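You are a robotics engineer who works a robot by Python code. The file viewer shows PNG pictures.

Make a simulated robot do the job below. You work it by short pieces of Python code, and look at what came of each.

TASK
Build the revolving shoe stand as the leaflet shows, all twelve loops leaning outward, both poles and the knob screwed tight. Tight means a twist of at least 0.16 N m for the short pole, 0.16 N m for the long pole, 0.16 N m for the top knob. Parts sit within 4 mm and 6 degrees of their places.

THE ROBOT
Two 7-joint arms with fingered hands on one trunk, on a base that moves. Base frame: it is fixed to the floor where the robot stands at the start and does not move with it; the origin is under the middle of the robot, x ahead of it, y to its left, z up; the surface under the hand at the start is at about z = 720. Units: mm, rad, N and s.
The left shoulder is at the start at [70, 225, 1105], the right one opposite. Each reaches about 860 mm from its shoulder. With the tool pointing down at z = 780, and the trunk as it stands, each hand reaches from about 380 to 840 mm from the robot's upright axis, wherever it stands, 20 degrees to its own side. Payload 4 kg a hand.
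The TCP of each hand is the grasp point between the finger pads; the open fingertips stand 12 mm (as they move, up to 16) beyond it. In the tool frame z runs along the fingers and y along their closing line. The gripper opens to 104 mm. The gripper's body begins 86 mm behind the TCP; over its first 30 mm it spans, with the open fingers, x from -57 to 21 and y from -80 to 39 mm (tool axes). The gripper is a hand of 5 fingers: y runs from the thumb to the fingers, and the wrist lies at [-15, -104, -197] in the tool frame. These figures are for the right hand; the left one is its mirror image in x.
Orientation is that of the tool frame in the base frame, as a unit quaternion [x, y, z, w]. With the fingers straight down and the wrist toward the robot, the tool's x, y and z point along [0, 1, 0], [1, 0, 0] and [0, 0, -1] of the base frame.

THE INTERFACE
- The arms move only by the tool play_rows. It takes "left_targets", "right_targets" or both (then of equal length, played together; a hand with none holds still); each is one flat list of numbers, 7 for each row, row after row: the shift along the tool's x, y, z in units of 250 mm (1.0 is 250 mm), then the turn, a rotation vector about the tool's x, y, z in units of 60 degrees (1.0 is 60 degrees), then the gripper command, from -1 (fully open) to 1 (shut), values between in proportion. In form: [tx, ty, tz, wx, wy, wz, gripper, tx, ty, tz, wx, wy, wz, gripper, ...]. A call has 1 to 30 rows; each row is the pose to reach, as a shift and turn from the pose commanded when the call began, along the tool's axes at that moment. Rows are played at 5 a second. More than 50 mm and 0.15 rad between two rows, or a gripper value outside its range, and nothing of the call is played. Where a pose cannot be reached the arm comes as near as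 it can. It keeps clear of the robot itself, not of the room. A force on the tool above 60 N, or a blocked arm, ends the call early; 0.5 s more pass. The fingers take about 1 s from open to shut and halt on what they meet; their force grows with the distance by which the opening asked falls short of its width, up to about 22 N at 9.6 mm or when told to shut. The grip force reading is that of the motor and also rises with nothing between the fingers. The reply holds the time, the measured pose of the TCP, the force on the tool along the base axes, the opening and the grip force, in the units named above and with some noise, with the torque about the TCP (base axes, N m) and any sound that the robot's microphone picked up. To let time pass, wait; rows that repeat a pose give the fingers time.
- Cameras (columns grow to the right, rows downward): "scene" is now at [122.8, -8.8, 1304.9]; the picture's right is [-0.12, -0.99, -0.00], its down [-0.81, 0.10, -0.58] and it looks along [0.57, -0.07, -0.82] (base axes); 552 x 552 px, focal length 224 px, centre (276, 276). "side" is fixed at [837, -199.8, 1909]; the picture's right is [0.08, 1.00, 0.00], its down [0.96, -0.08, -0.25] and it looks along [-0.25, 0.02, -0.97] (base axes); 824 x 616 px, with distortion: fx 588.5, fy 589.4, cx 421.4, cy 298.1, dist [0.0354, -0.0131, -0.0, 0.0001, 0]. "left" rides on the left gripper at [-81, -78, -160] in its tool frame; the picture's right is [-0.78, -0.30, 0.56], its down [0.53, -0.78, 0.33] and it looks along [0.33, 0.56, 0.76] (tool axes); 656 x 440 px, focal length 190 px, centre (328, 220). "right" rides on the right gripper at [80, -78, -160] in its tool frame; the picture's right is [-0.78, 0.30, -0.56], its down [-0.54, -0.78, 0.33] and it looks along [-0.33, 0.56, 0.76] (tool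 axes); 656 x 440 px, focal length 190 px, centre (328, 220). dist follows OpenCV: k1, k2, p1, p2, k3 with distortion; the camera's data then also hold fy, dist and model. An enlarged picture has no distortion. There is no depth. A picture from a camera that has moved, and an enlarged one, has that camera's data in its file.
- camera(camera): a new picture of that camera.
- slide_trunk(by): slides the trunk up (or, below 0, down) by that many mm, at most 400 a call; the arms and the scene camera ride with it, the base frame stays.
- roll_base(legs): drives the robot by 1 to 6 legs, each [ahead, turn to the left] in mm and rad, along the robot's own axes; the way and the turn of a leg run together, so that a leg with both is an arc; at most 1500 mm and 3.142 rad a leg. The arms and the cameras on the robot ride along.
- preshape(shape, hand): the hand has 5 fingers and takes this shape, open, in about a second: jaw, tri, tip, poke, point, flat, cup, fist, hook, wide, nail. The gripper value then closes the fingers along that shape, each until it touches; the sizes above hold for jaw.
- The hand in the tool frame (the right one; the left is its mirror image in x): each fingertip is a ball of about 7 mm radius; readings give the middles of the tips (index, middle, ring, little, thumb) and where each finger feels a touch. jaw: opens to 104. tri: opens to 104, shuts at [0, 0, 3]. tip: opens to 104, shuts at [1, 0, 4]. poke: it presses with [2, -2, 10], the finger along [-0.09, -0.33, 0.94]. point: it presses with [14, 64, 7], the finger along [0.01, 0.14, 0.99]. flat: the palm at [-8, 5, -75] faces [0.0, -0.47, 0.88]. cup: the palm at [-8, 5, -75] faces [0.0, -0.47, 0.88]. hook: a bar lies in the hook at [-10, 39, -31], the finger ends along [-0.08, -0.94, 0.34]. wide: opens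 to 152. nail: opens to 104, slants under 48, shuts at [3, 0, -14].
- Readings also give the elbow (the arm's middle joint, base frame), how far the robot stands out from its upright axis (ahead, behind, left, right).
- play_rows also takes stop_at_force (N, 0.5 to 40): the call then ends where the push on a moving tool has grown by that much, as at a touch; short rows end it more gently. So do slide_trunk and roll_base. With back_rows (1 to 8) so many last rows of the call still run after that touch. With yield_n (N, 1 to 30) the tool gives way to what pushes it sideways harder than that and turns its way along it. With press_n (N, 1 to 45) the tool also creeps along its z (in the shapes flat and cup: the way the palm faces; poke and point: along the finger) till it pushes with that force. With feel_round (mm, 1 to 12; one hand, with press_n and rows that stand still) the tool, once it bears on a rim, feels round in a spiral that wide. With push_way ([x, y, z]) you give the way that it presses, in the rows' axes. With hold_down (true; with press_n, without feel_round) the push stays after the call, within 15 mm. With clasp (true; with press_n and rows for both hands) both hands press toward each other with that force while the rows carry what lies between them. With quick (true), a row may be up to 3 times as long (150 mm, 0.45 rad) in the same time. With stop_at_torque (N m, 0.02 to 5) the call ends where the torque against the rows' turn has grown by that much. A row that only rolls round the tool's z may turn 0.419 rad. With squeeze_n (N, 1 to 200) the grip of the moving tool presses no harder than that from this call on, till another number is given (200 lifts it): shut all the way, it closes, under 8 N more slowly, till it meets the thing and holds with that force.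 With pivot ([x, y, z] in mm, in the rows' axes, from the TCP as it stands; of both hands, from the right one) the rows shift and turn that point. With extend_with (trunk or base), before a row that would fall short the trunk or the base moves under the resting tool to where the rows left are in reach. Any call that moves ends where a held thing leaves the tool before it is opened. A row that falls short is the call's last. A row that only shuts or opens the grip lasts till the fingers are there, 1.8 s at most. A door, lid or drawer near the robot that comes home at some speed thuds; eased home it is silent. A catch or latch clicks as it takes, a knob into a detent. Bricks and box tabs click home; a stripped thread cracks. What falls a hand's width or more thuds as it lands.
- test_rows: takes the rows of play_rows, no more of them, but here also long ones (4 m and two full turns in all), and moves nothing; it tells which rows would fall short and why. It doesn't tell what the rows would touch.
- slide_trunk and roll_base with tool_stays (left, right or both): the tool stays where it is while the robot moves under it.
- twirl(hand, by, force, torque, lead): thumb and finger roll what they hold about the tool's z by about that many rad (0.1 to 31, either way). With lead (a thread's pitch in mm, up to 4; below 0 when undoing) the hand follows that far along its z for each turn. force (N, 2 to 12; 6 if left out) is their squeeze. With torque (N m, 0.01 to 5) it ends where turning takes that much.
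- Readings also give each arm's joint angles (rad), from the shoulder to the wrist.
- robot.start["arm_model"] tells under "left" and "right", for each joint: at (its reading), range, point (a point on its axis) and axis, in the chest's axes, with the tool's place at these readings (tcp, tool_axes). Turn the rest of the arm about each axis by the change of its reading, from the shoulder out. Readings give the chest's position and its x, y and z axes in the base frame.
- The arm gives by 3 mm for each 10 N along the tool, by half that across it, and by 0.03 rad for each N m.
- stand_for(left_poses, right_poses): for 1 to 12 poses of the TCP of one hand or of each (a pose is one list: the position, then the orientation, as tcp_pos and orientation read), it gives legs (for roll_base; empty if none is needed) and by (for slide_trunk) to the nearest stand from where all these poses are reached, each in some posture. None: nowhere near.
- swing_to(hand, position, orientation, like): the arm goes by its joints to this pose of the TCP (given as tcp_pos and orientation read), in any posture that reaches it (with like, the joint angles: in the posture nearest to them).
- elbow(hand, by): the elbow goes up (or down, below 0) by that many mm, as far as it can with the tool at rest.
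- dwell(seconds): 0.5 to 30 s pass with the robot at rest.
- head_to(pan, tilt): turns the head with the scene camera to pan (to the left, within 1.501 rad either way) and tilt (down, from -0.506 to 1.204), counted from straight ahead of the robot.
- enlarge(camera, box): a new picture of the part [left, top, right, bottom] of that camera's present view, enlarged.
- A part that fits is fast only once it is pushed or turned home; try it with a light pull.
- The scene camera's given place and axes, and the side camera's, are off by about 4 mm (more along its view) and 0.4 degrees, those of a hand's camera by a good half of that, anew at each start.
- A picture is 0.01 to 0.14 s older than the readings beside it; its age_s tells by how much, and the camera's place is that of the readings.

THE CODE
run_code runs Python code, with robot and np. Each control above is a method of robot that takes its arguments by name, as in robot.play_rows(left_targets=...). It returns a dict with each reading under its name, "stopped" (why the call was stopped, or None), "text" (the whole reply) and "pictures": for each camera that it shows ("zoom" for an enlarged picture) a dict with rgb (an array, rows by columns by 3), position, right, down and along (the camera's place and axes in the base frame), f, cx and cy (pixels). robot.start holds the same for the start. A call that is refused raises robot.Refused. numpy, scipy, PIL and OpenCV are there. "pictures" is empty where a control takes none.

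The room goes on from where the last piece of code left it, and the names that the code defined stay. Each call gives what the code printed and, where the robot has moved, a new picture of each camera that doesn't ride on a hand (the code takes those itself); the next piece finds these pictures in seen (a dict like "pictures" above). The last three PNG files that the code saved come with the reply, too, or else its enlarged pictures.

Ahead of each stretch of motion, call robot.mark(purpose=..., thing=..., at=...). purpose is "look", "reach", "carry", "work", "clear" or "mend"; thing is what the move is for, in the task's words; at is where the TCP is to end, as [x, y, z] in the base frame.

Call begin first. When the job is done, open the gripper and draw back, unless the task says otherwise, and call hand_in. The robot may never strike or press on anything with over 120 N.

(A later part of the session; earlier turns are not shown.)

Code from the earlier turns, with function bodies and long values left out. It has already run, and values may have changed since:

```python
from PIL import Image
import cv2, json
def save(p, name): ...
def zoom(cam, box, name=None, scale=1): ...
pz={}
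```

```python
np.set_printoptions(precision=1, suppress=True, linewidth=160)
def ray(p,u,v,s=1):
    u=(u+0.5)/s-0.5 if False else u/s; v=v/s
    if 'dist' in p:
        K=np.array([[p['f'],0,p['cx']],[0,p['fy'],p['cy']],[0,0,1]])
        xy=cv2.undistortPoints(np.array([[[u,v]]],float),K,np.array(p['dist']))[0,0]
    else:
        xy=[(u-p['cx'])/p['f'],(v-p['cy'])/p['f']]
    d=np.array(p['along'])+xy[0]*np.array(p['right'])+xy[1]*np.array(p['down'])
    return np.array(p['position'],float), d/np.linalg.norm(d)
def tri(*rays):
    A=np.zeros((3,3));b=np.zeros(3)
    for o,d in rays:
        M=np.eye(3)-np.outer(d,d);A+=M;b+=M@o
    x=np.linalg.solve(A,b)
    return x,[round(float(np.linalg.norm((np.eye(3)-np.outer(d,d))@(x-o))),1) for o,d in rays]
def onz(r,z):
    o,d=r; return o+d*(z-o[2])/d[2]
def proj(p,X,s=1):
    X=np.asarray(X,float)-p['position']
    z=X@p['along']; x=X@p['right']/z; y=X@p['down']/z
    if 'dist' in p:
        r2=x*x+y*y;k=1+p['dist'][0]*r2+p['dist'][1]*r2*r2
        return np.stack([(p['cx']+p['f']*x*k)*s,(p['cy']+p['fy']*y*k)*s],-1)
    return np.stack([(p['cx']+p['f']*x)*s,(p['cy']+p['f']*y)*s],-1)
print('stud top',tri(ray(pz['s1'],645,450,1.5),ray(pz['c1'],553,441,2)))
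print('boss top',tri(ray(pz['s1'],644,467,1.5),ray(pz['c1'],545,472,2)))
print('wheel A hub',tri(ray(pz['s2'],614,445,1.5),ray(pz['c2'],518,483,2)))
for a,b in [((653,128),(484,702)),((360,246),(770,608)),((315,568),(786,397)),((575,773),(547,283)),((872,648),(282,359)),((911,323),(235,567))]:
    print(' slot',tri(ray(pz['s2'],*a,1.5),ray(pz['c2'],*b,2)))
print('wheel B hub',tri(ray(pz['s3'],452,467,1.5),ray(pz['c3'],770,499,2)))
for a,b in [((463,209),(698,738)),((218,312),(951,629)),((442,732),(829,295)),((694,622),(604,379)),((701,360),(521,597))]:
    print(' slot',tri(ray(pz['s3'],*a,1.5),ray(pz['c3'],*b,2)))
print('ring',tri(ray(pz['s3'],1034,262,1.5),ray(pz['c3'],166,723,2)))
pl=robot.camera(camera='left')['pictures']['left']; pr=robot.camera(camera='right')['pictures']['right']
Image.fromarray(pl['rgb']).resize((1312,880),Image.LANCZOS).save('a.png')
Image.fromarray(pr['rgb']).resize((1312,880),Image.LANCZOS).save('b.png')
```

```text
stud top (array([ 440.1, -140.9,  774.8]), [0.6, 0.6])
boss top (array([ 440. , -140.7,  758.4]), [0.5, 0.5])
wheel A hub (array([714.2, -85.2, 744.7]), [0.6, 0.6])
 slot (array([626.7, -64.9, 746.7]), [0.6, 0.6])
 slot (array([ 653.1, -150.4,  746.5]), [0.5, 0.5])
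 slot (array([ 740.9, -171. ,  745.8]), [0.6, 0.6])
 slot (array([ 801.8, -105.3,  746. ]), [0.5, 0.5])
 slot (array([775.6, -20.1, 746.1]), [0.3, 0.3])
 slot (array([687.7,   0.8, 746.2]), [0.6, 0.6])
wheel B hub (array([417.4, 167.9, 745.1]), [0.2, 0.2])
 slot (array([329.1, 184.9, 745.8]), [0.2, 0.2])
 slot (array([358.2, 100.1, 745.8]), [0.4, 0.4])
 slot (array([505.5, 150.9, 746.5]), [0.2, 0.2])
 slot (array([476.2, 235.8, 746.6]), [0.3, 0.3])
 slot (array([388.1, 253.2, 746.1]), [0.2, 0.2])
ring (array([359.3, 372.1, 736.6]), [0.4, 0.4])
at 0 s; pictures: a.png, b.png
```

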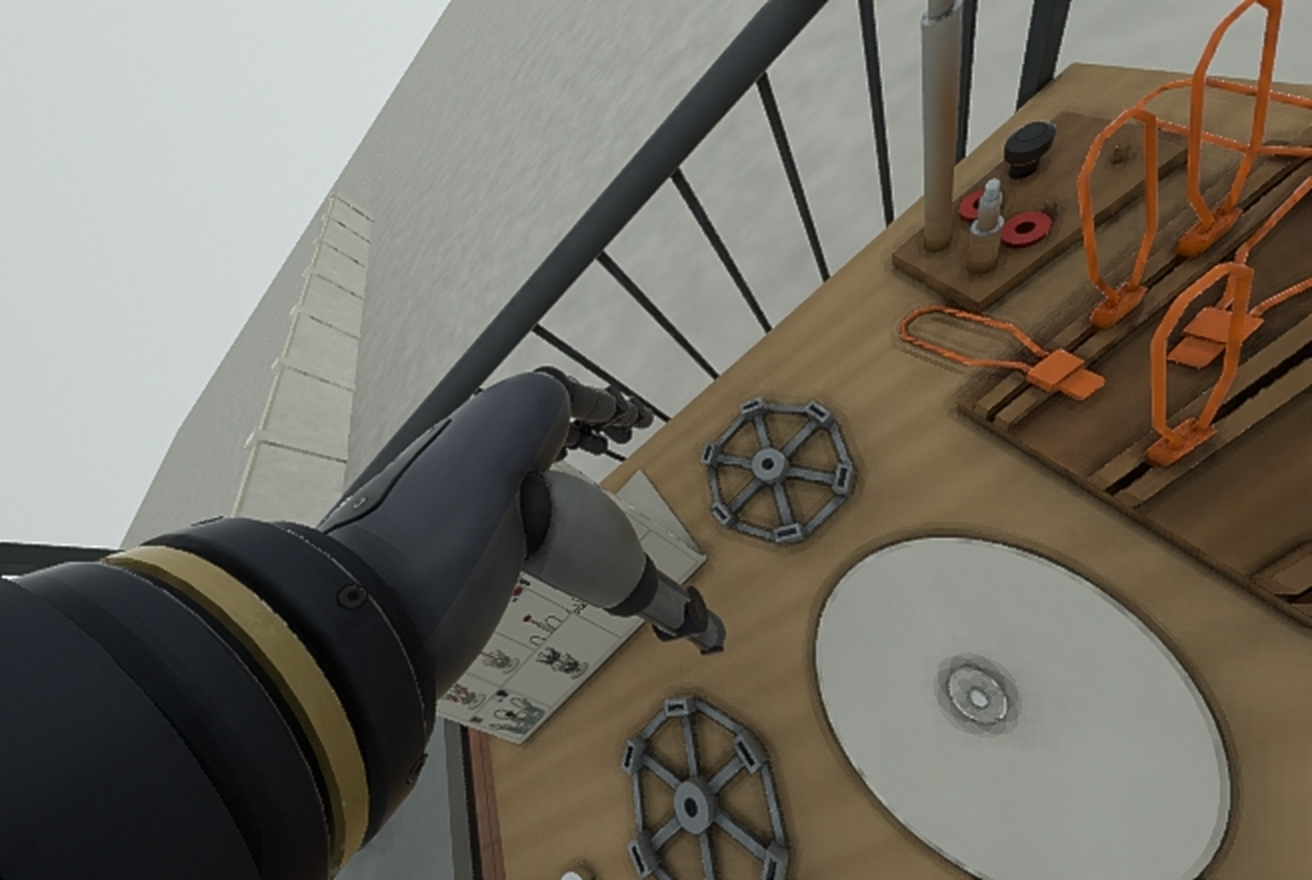

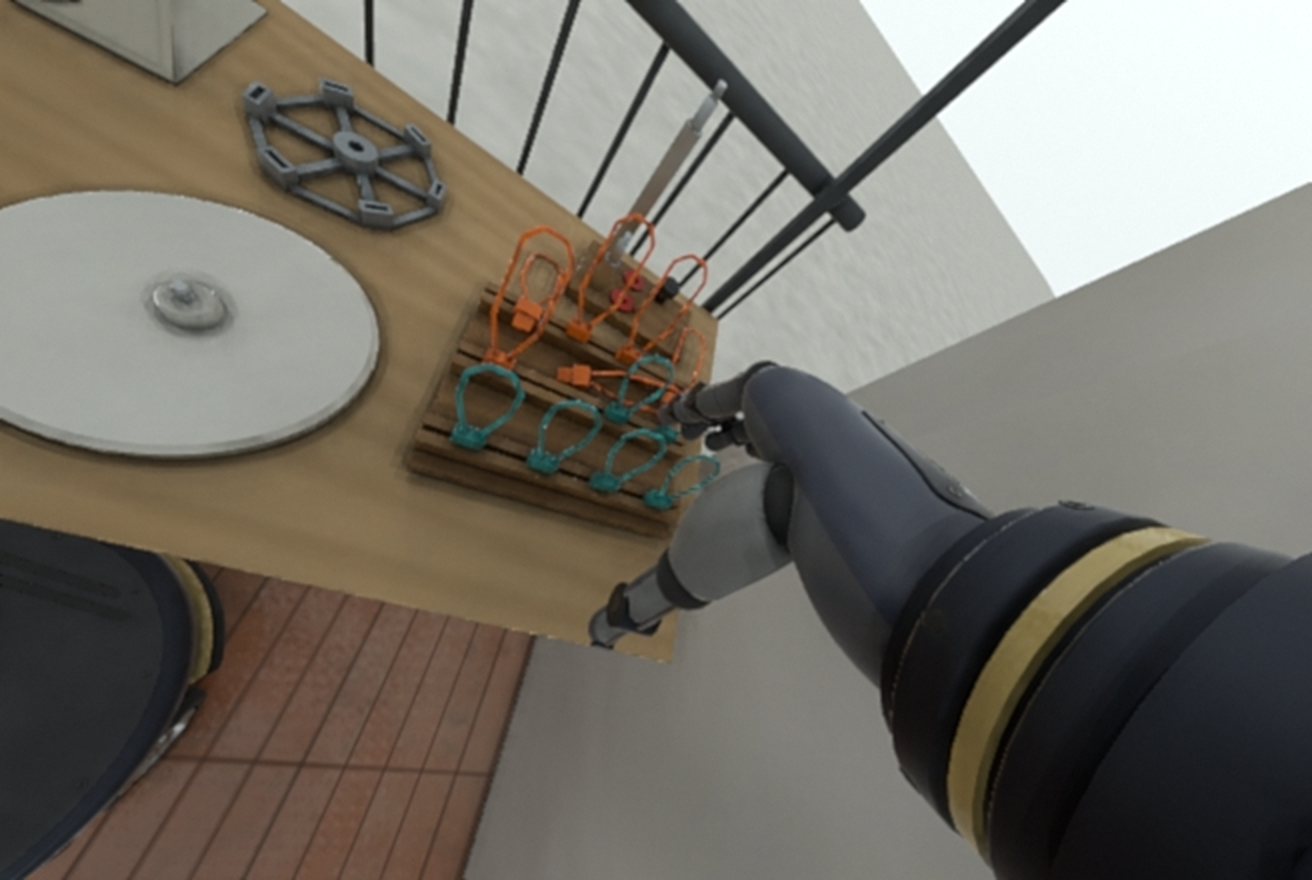

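```python
pz['s4']=zoom('side',[205,405,350,515],'a.png',1.5)
pz['c4']=zoom('scene',[325,110,425,225],'b.png',2)
pz['l4']=zoom('left',[430,0,600,165],'c.png',2)
```

```text
at 0 s; pictures: a.png, b.png, c.png
```

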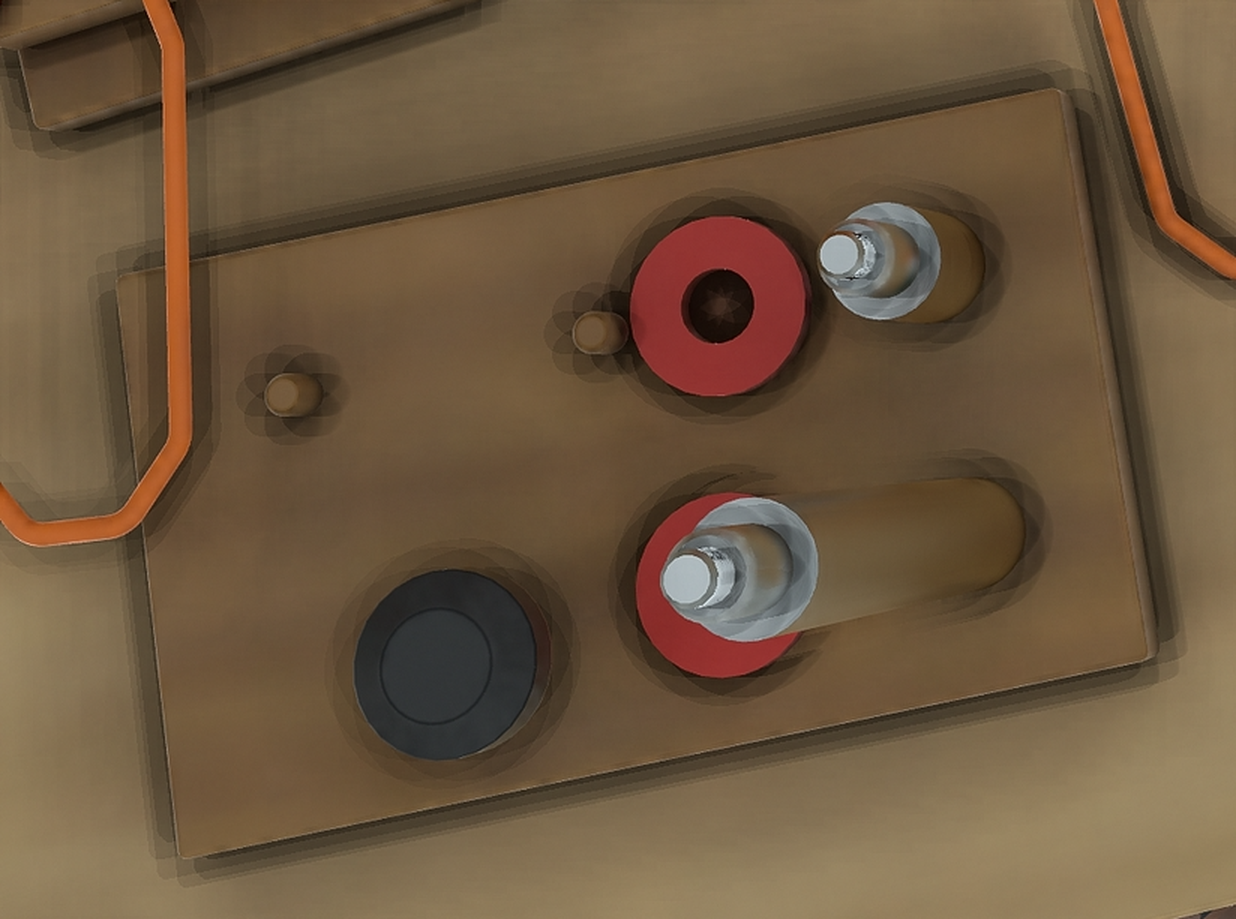

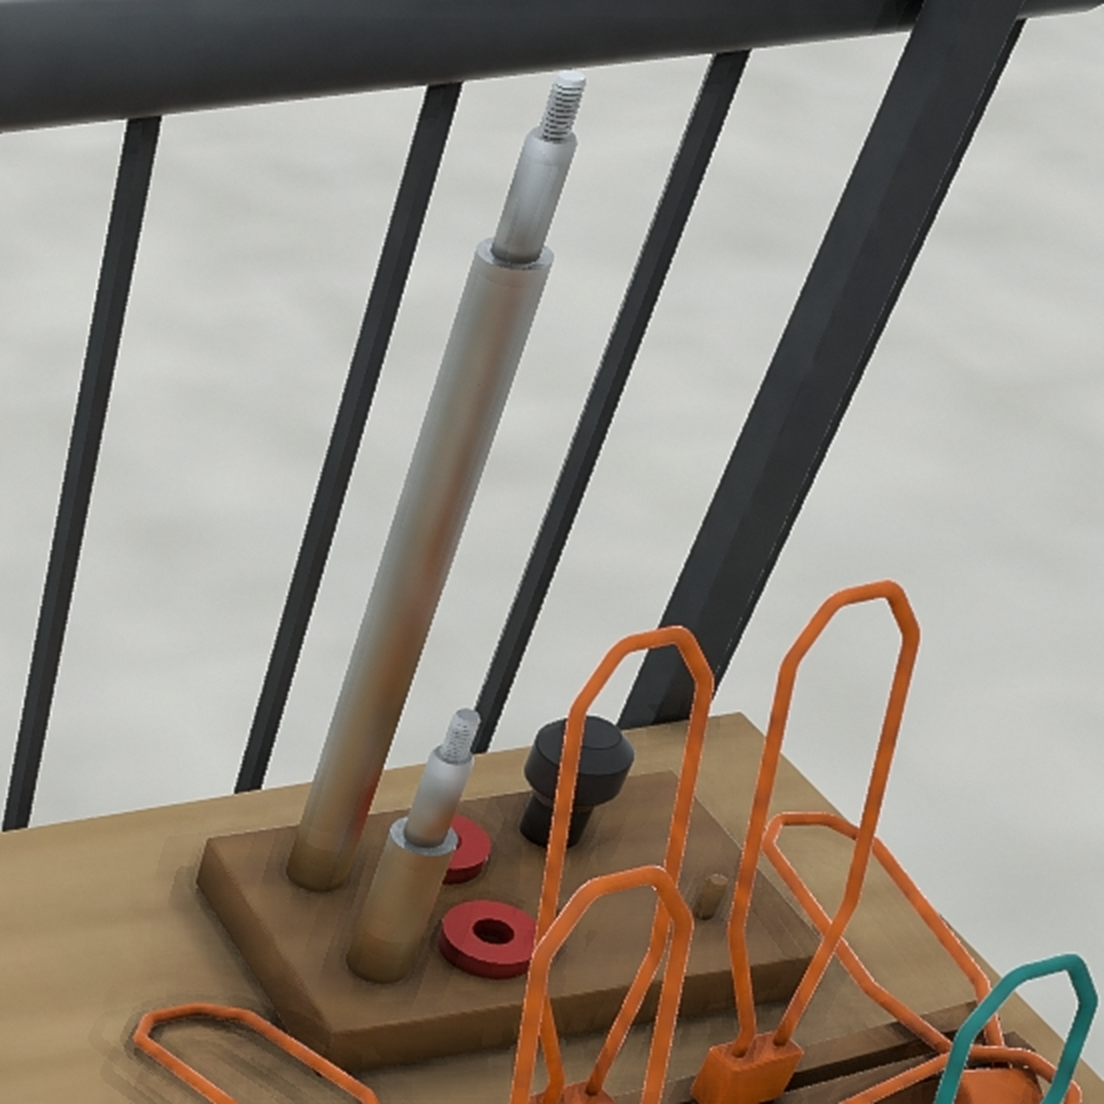

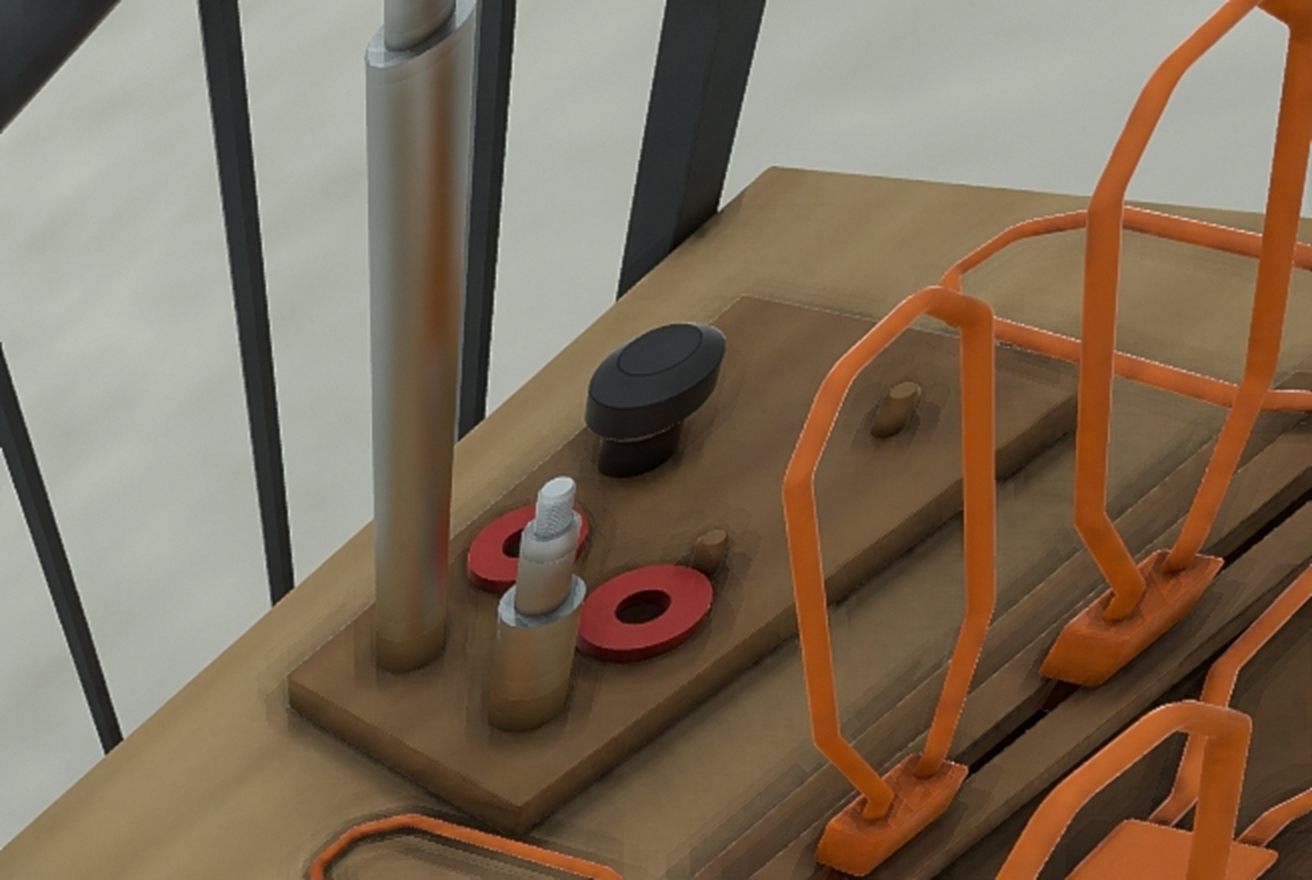

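```python
S=lambda k,u,v: ray(pz[k],u,v,1.5 if k[0]=='s' else 2)
print('long top',tri(S('s4',688,579),S('c4',570,78)))
print('long shoulder',tri(S('s4',745,569),S('c4',515,254)))
print('long bottom',tri(S('s4',968,535),S('c4',318,870),S('l4',411,648)))
print('short top',tri(S('s4',842,255),S('c4',466,716),S('l4',558,487)))
print('short shoulder',tri(S('s4',882,261),S('c4',424,836),S('l4',542,600)))
print('short bottom',tri(S('s4',930,266),S('c4',381,958),S('l4',527,703)))
print('washer1',tri(S('s4',718,306),S('c4',491,931),S('l4',644,607)))
print('washer2',onz(S('s4',725,584),745))
print('knob top',tri(S('s4',436,665),S('c4',589,732),S('l4',660,349)))
print('peg1 top',tri(S('s4',285,396),S('c4',717,880),S('l4',905,390)))
print('peg2 top',tri(S('s4',592,332),S('l4',714,538)))
print('board corner',tri(S('s4',1060,90),S('c4',331,1033),S('l4',520,806)))
print('board corner2',tri(S('s4',1146,658),S('c4',208,839),S('l4',289,677)))
print('board corner3',tri(S('s4',180,857),S('c4',673,771),S('l4',743,296)))
print('table corner',tri(S('c4',741,713),S('l4',774,167)))
# scale
def diam(k,a,b,z): return np.linalg.norm(onz(S(k,*a),z)-onz(S(k,*b),z))
print('washer d',diam('s4',(630,306),(806,306),745),'hole',diam('s4',(682,306),(754,306),745))
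print('knob d',diam('s4',(355,665),(536,665),770))
print('short d',diam('s4',(882,203),(882,320),795),'stud',diam('s4',(842,233),(842,278),840))
print('long d',diam('s4',(745,497),(745,642),970))
print('ring d',diam('s3',(948,262),(1120,262),737),diam('s3',(978,262),(1091,262),737))
print('boss d',diam('s1',(588,467),(701,467),758), 'stud',diam('s1',(630,450),(660,450),775))
print('base d',diam('s1',(643,119),(643,890),730))
print('hub d',diam('s2',(539,445),(690,445),745), diam('s2',(585,445),(644,445),745))
print('slot',diam('s2',(535,770),(616,777),746), diam('s2',(576,758),(574,788),746),'socket',diam('s2',(519,767),(632,779),746), diam('s2',(577,745),(573,803),746))
pz['s5']=zoom('side',[180,325,300,480],'a.png',1.5)
pz['s6']=zoom('side',[260,290,385,445],'b.png',1.5)
pz['s7']=zoom('side',[165,240,345,365],'c.png',1.5)
```

```text
long top (array([ 849.8, -394.9, 1031.9]), [0.7, 0.7])
long shoulder (array([ 849.8, -395.6,  981.8]), [0.5, 0.5])
long bottom (array([ 851.2, -395.3,  747.2]), [1.5, 3.2, 4.1])
short top (array([ 791.7, -401.3,  855.6]), [1.7, 3.5, 4.3])
short shoulder (array([ 791.8, -402. ,  805.1]), [1.6, 3.3, 4.3])
short bottom (array([ 791.5, -401.8,  748.6]), [1.9, 3.5, 4.5])
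washer1 (array([ 796.5, -448.7,  753.7]), [1.6, 3.4, 4.5])
washer2 [ 856.2 -449.6  745. ]
knob top (array([ 867.9, -502.6,  793.1]), [1.3, 3.9, 4.8])
peg1 top (array([ 808. , -544.6,  761.7]), [1.6, 3.7, 4.8])
peg2 top (array([ 799.3, -472. ,  771.1]), [0.1, 0.1])
board corner (array([ 754.4, -371.2,  744.5]), [2.1, 3.3, 4.7])
board corner2 (array([ 881. , -357.4,  744.4]), [1.7, 3.3, 4.1])
board corner3 (array([ 905.3, -573.2,  744.9]), [1.5, 4.2, 5.2])
table corner (array([1006.1, -672.5,  698.2]), [2.0, 2.0])
washer d 40.22123140039499 hole 16.45414011834341
knob d 39.7671632408037
short d 25.013917372201675 stud 9.238475726346653
long d 25.357151733947102
ring d 56.35042771237107 37.02092053196489
boss d 35.396732191643224 stud 9.269403190051166
base d 259.9692223501975
hub d 41.89410997934069 16.369221780007337
slot 22.05866808181506 7.997962877742525 socket 30.817789622037775 15.46417967408035
at 0 s; pictures: a.png, b.png, c.png
```

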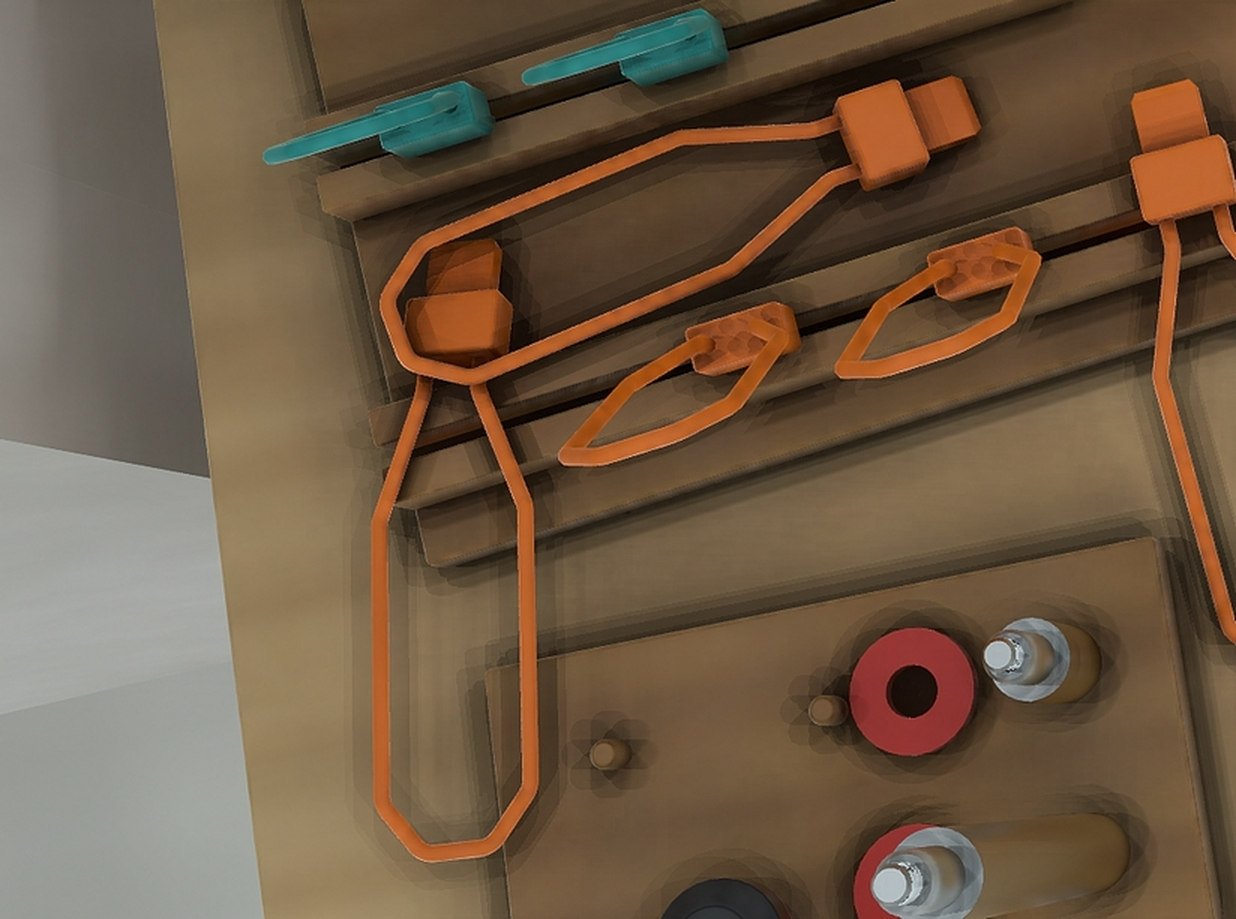

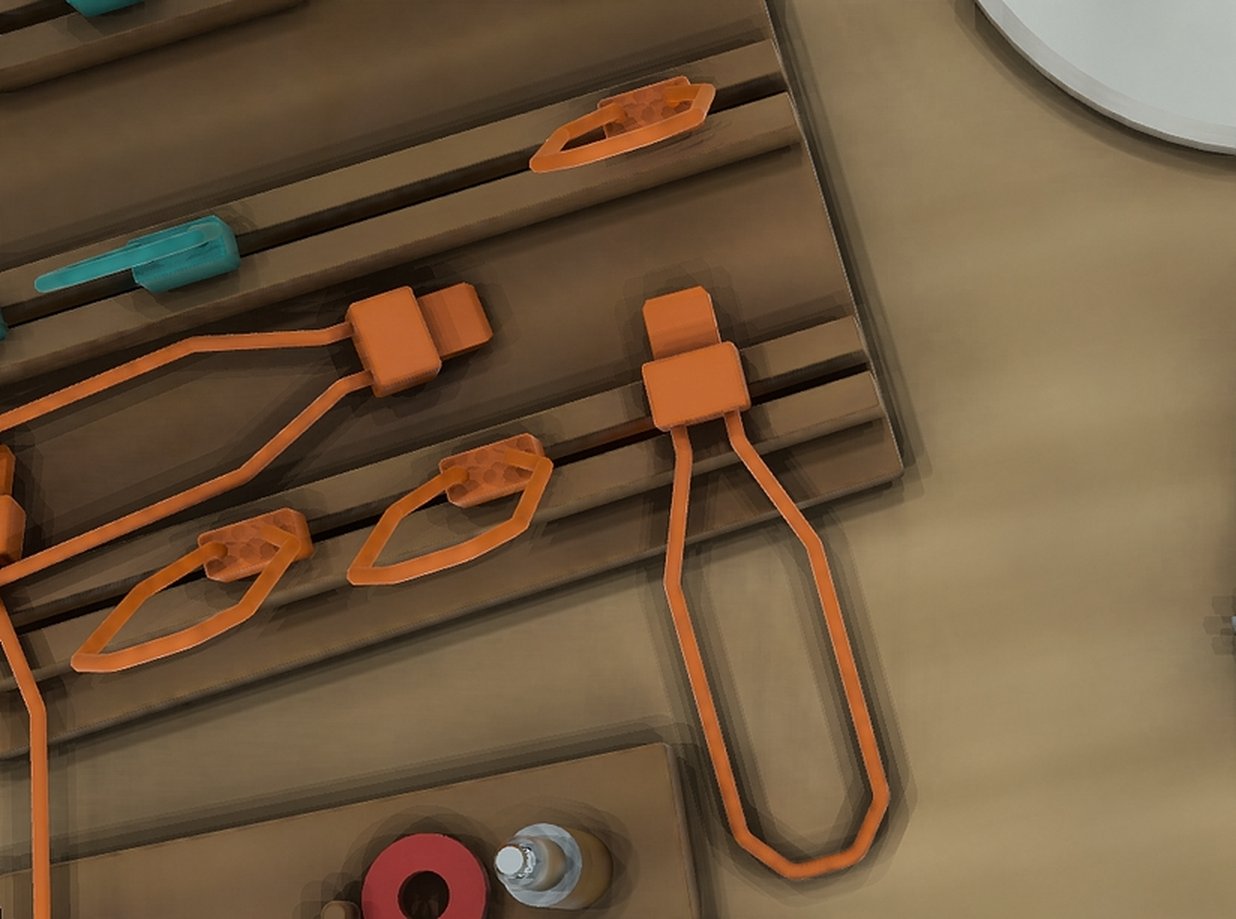

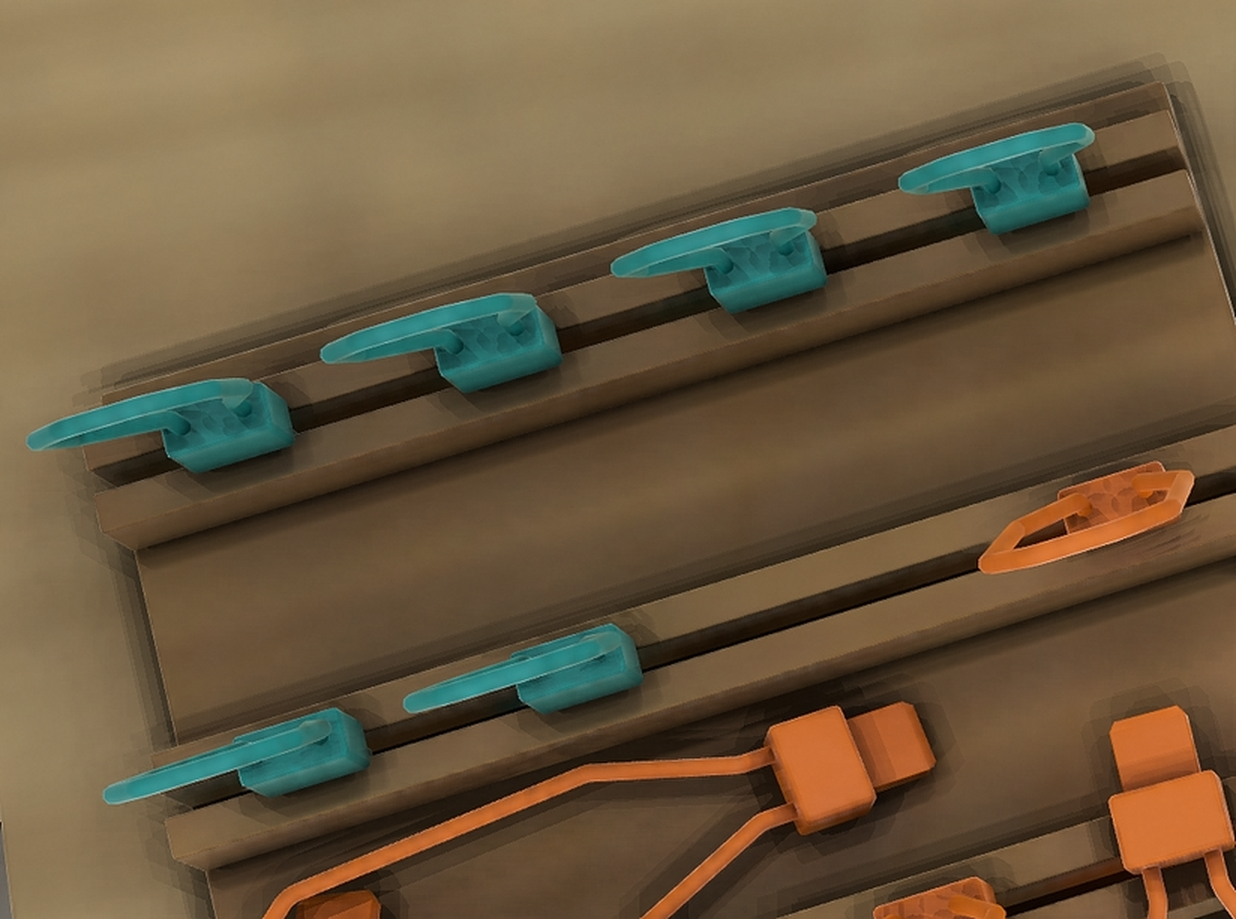

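```python
import os; print(os.cpu_count())
pz['c5']=zoom('scene',[327,165,419,257],'a.png',2)
pz['c6']=zoom('scene',[385,200,485,300],'b.png',2)
pz['c7']=zoom('scene',[352,165,444,257],'c.png',2)
```

```text
2
at 0 s; pictures: a.png, b.png, c.png
```

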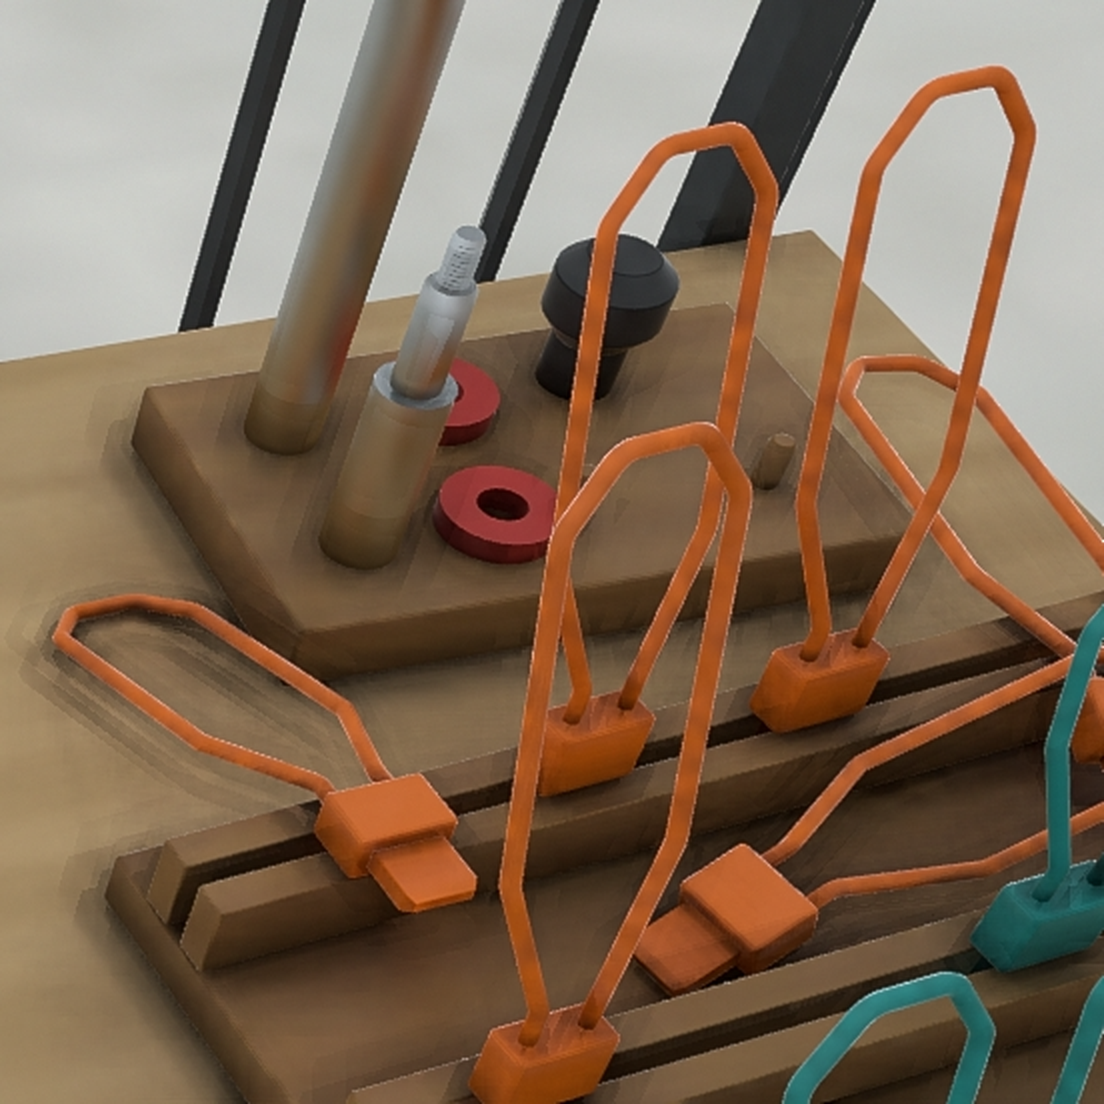

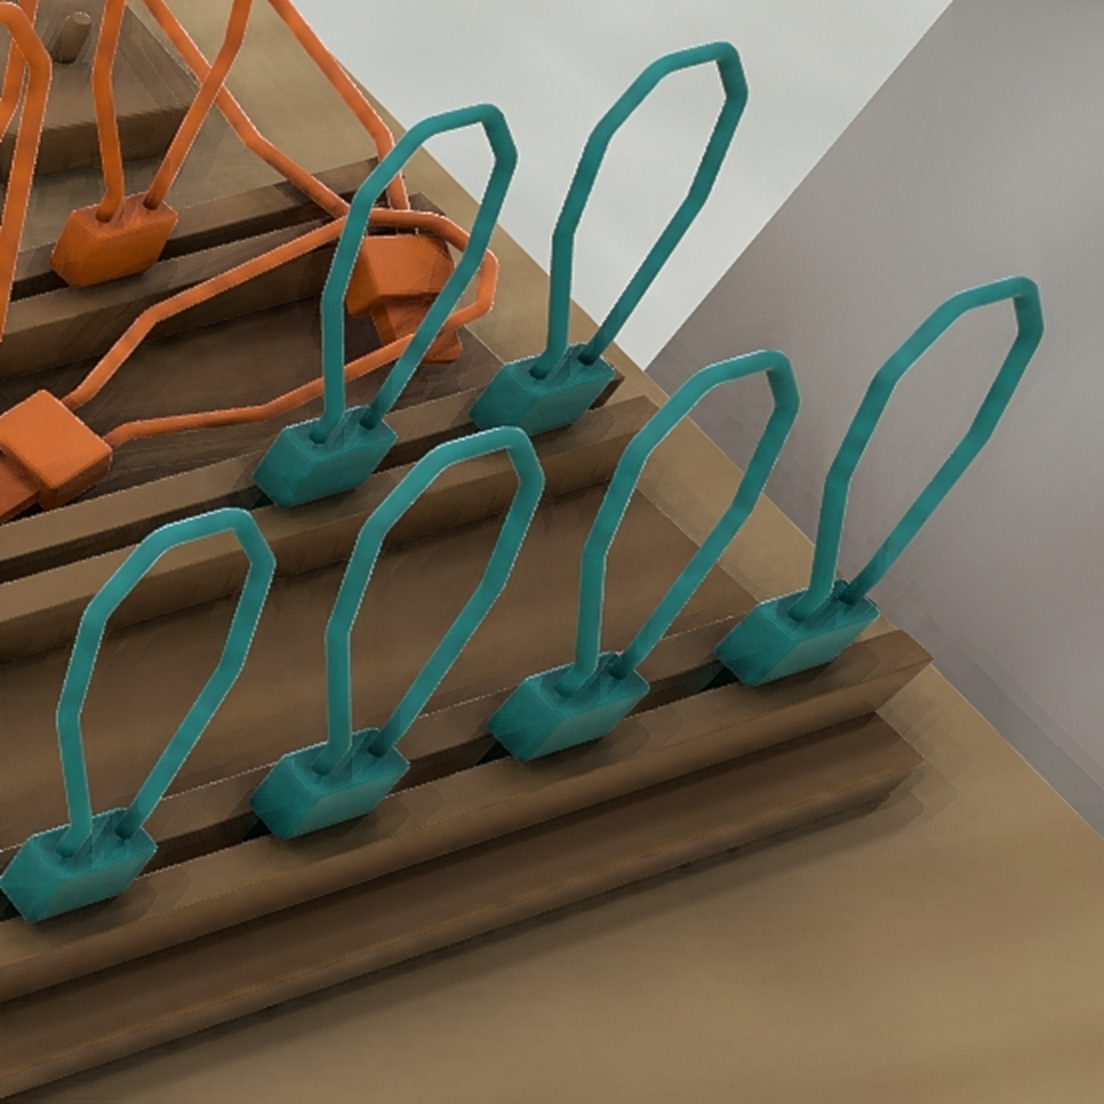

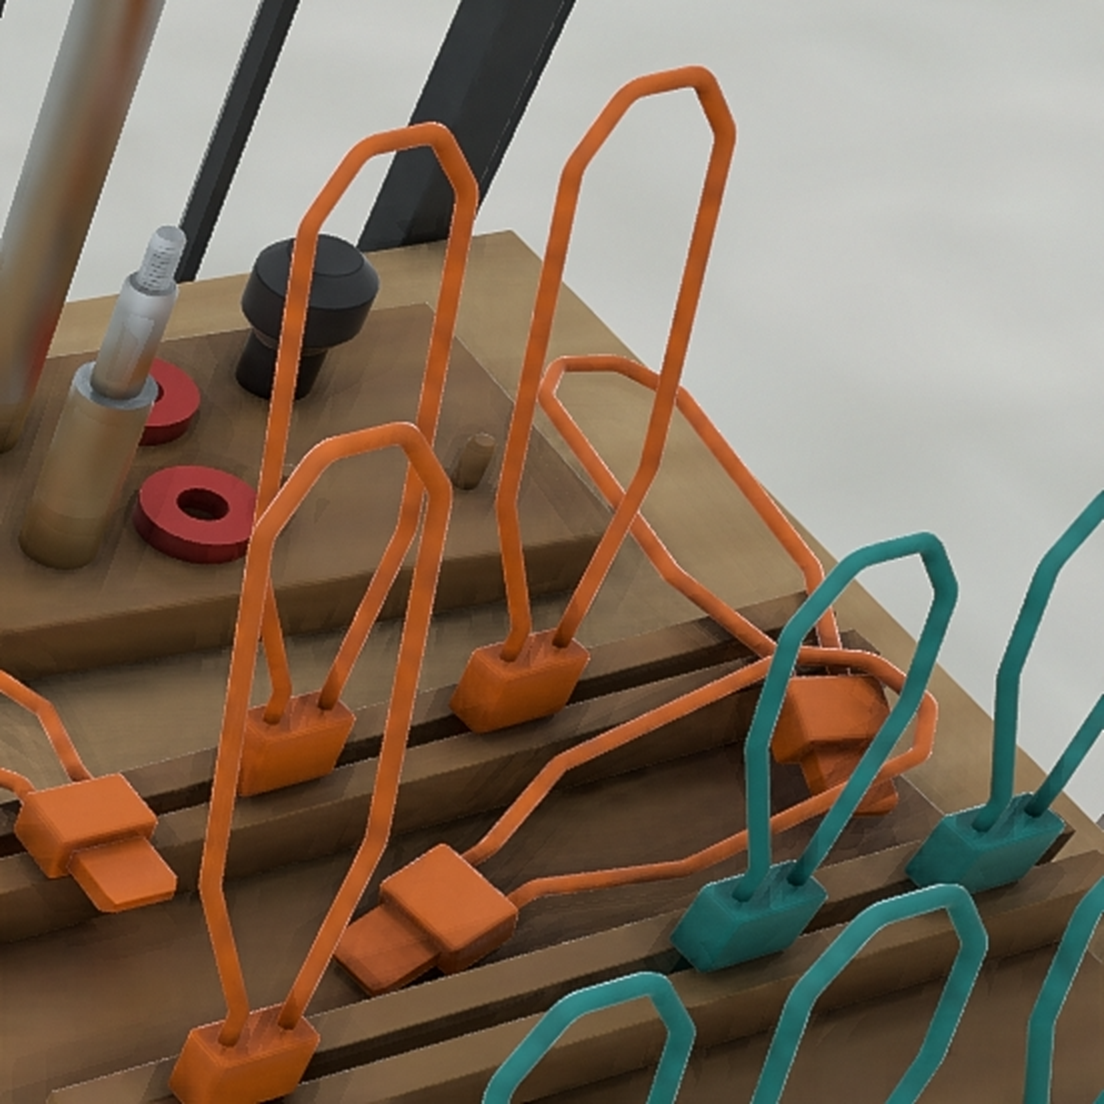

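```python
pz['l5']=zoom('left',[440,95,656,240],'a.png',2)
pz['r5']=zoom('right',[215,100,380,210],'b.png',2)
pz['r6']=zoom('right',[215,160,380,270],'c.png',2)
```

```text
at 0 s; pictures: a.png, b.png, c.png
```

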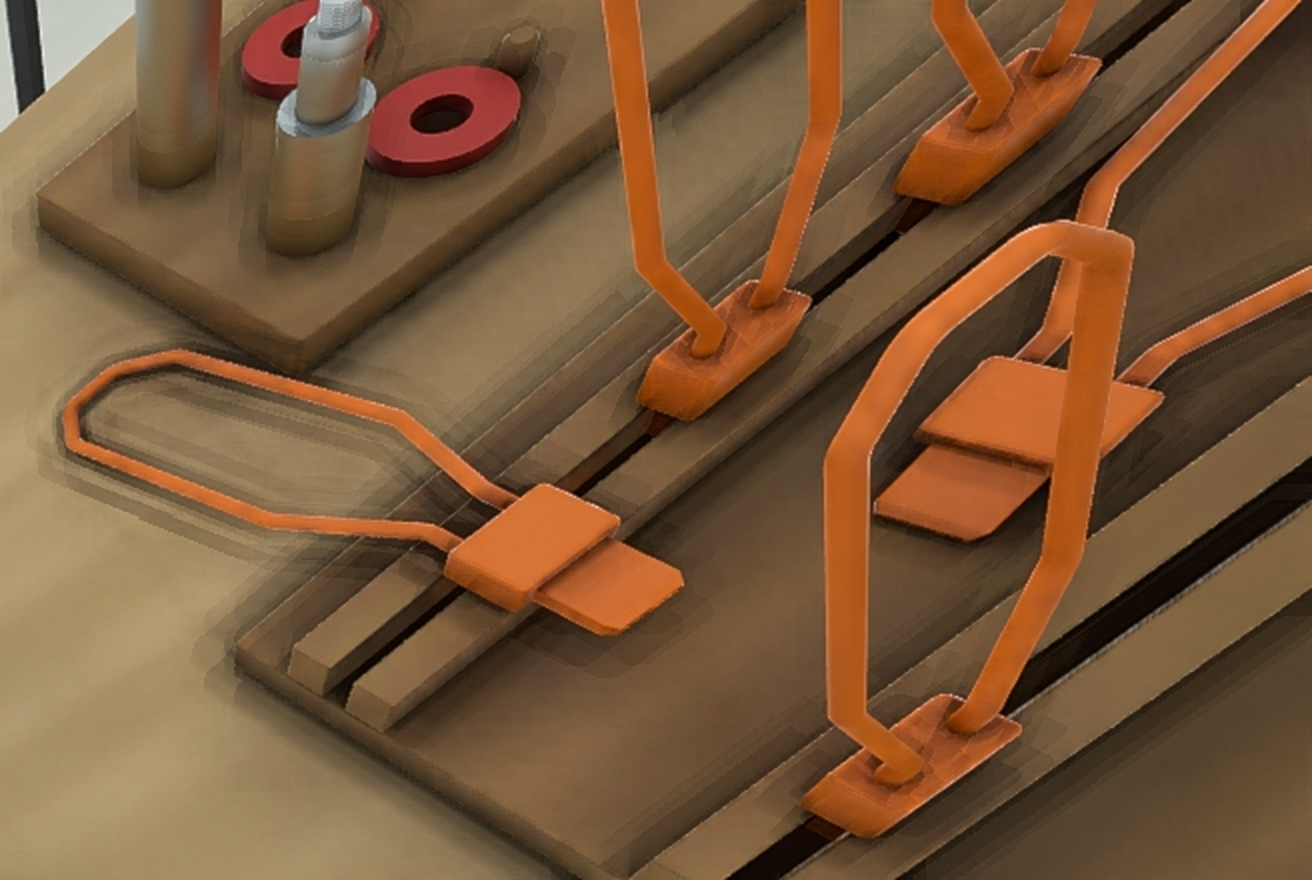

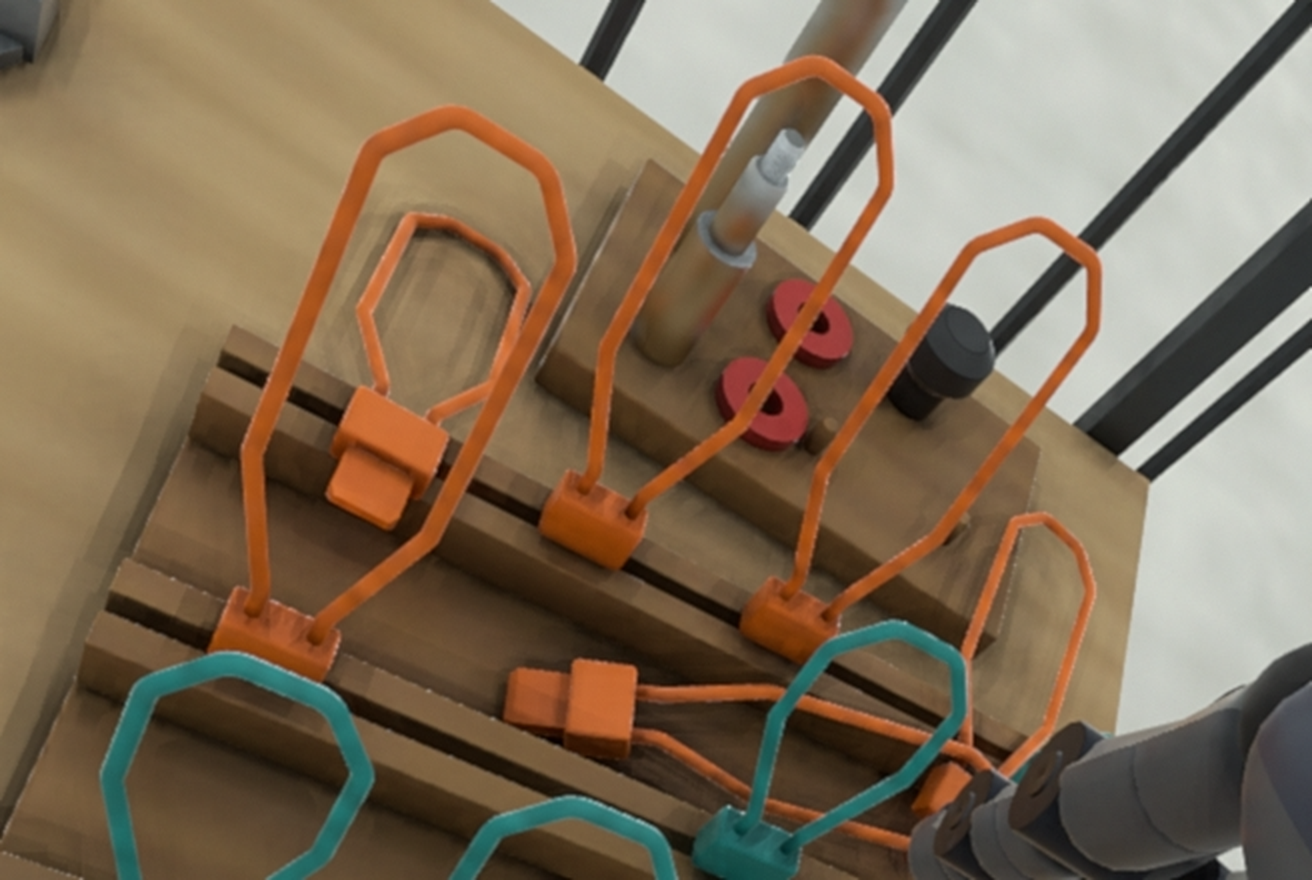

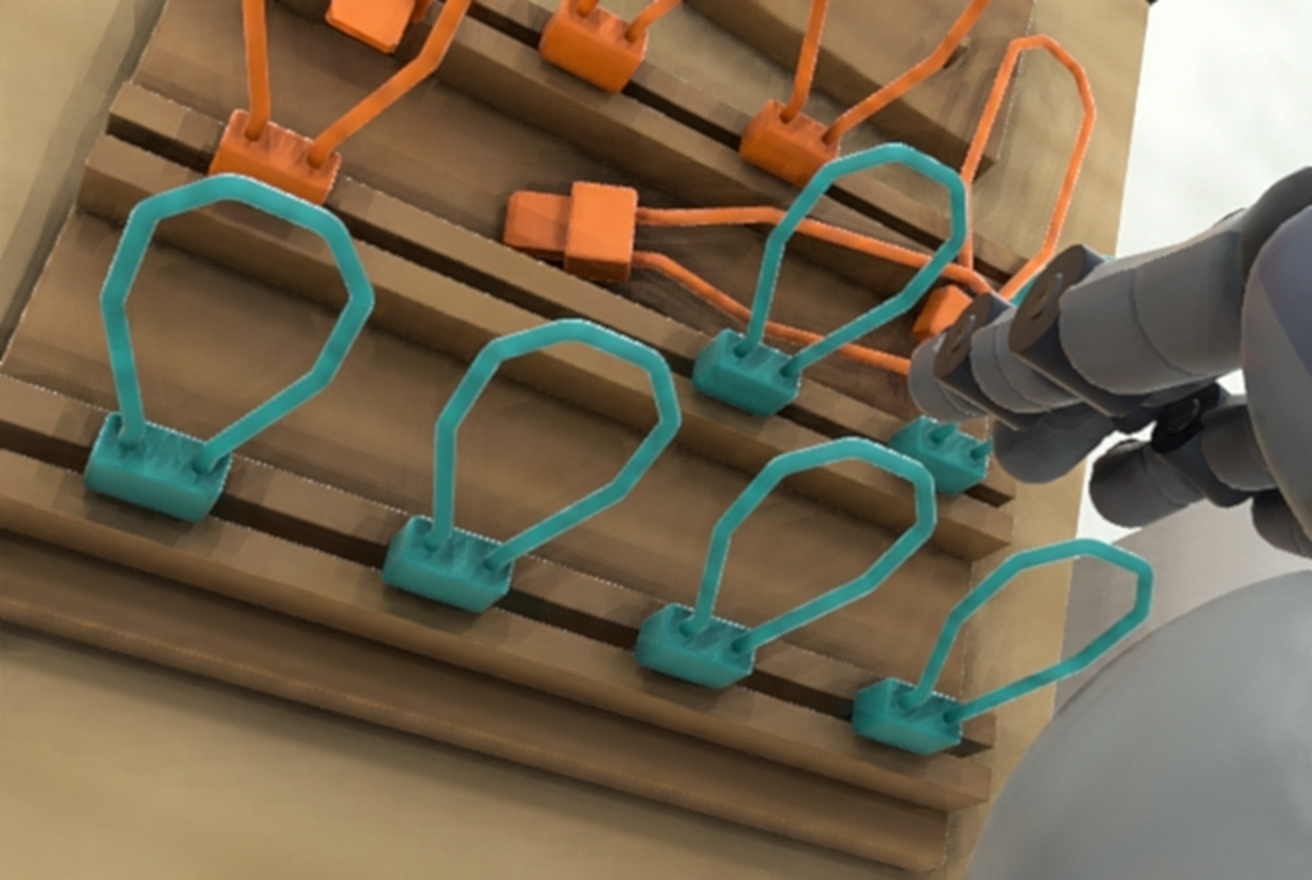

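```python
pz['l1']=zoom('left',[340,185,520,385],'a.png',2)
pz['l2']=zoom('left',[270,330,430,440],'b.png',2)
pz['r1']=zoom('right',[60,25,250,170],'c.png',2)
```

```text
at 0 s; pictures: a.png, b.png, c.png
```

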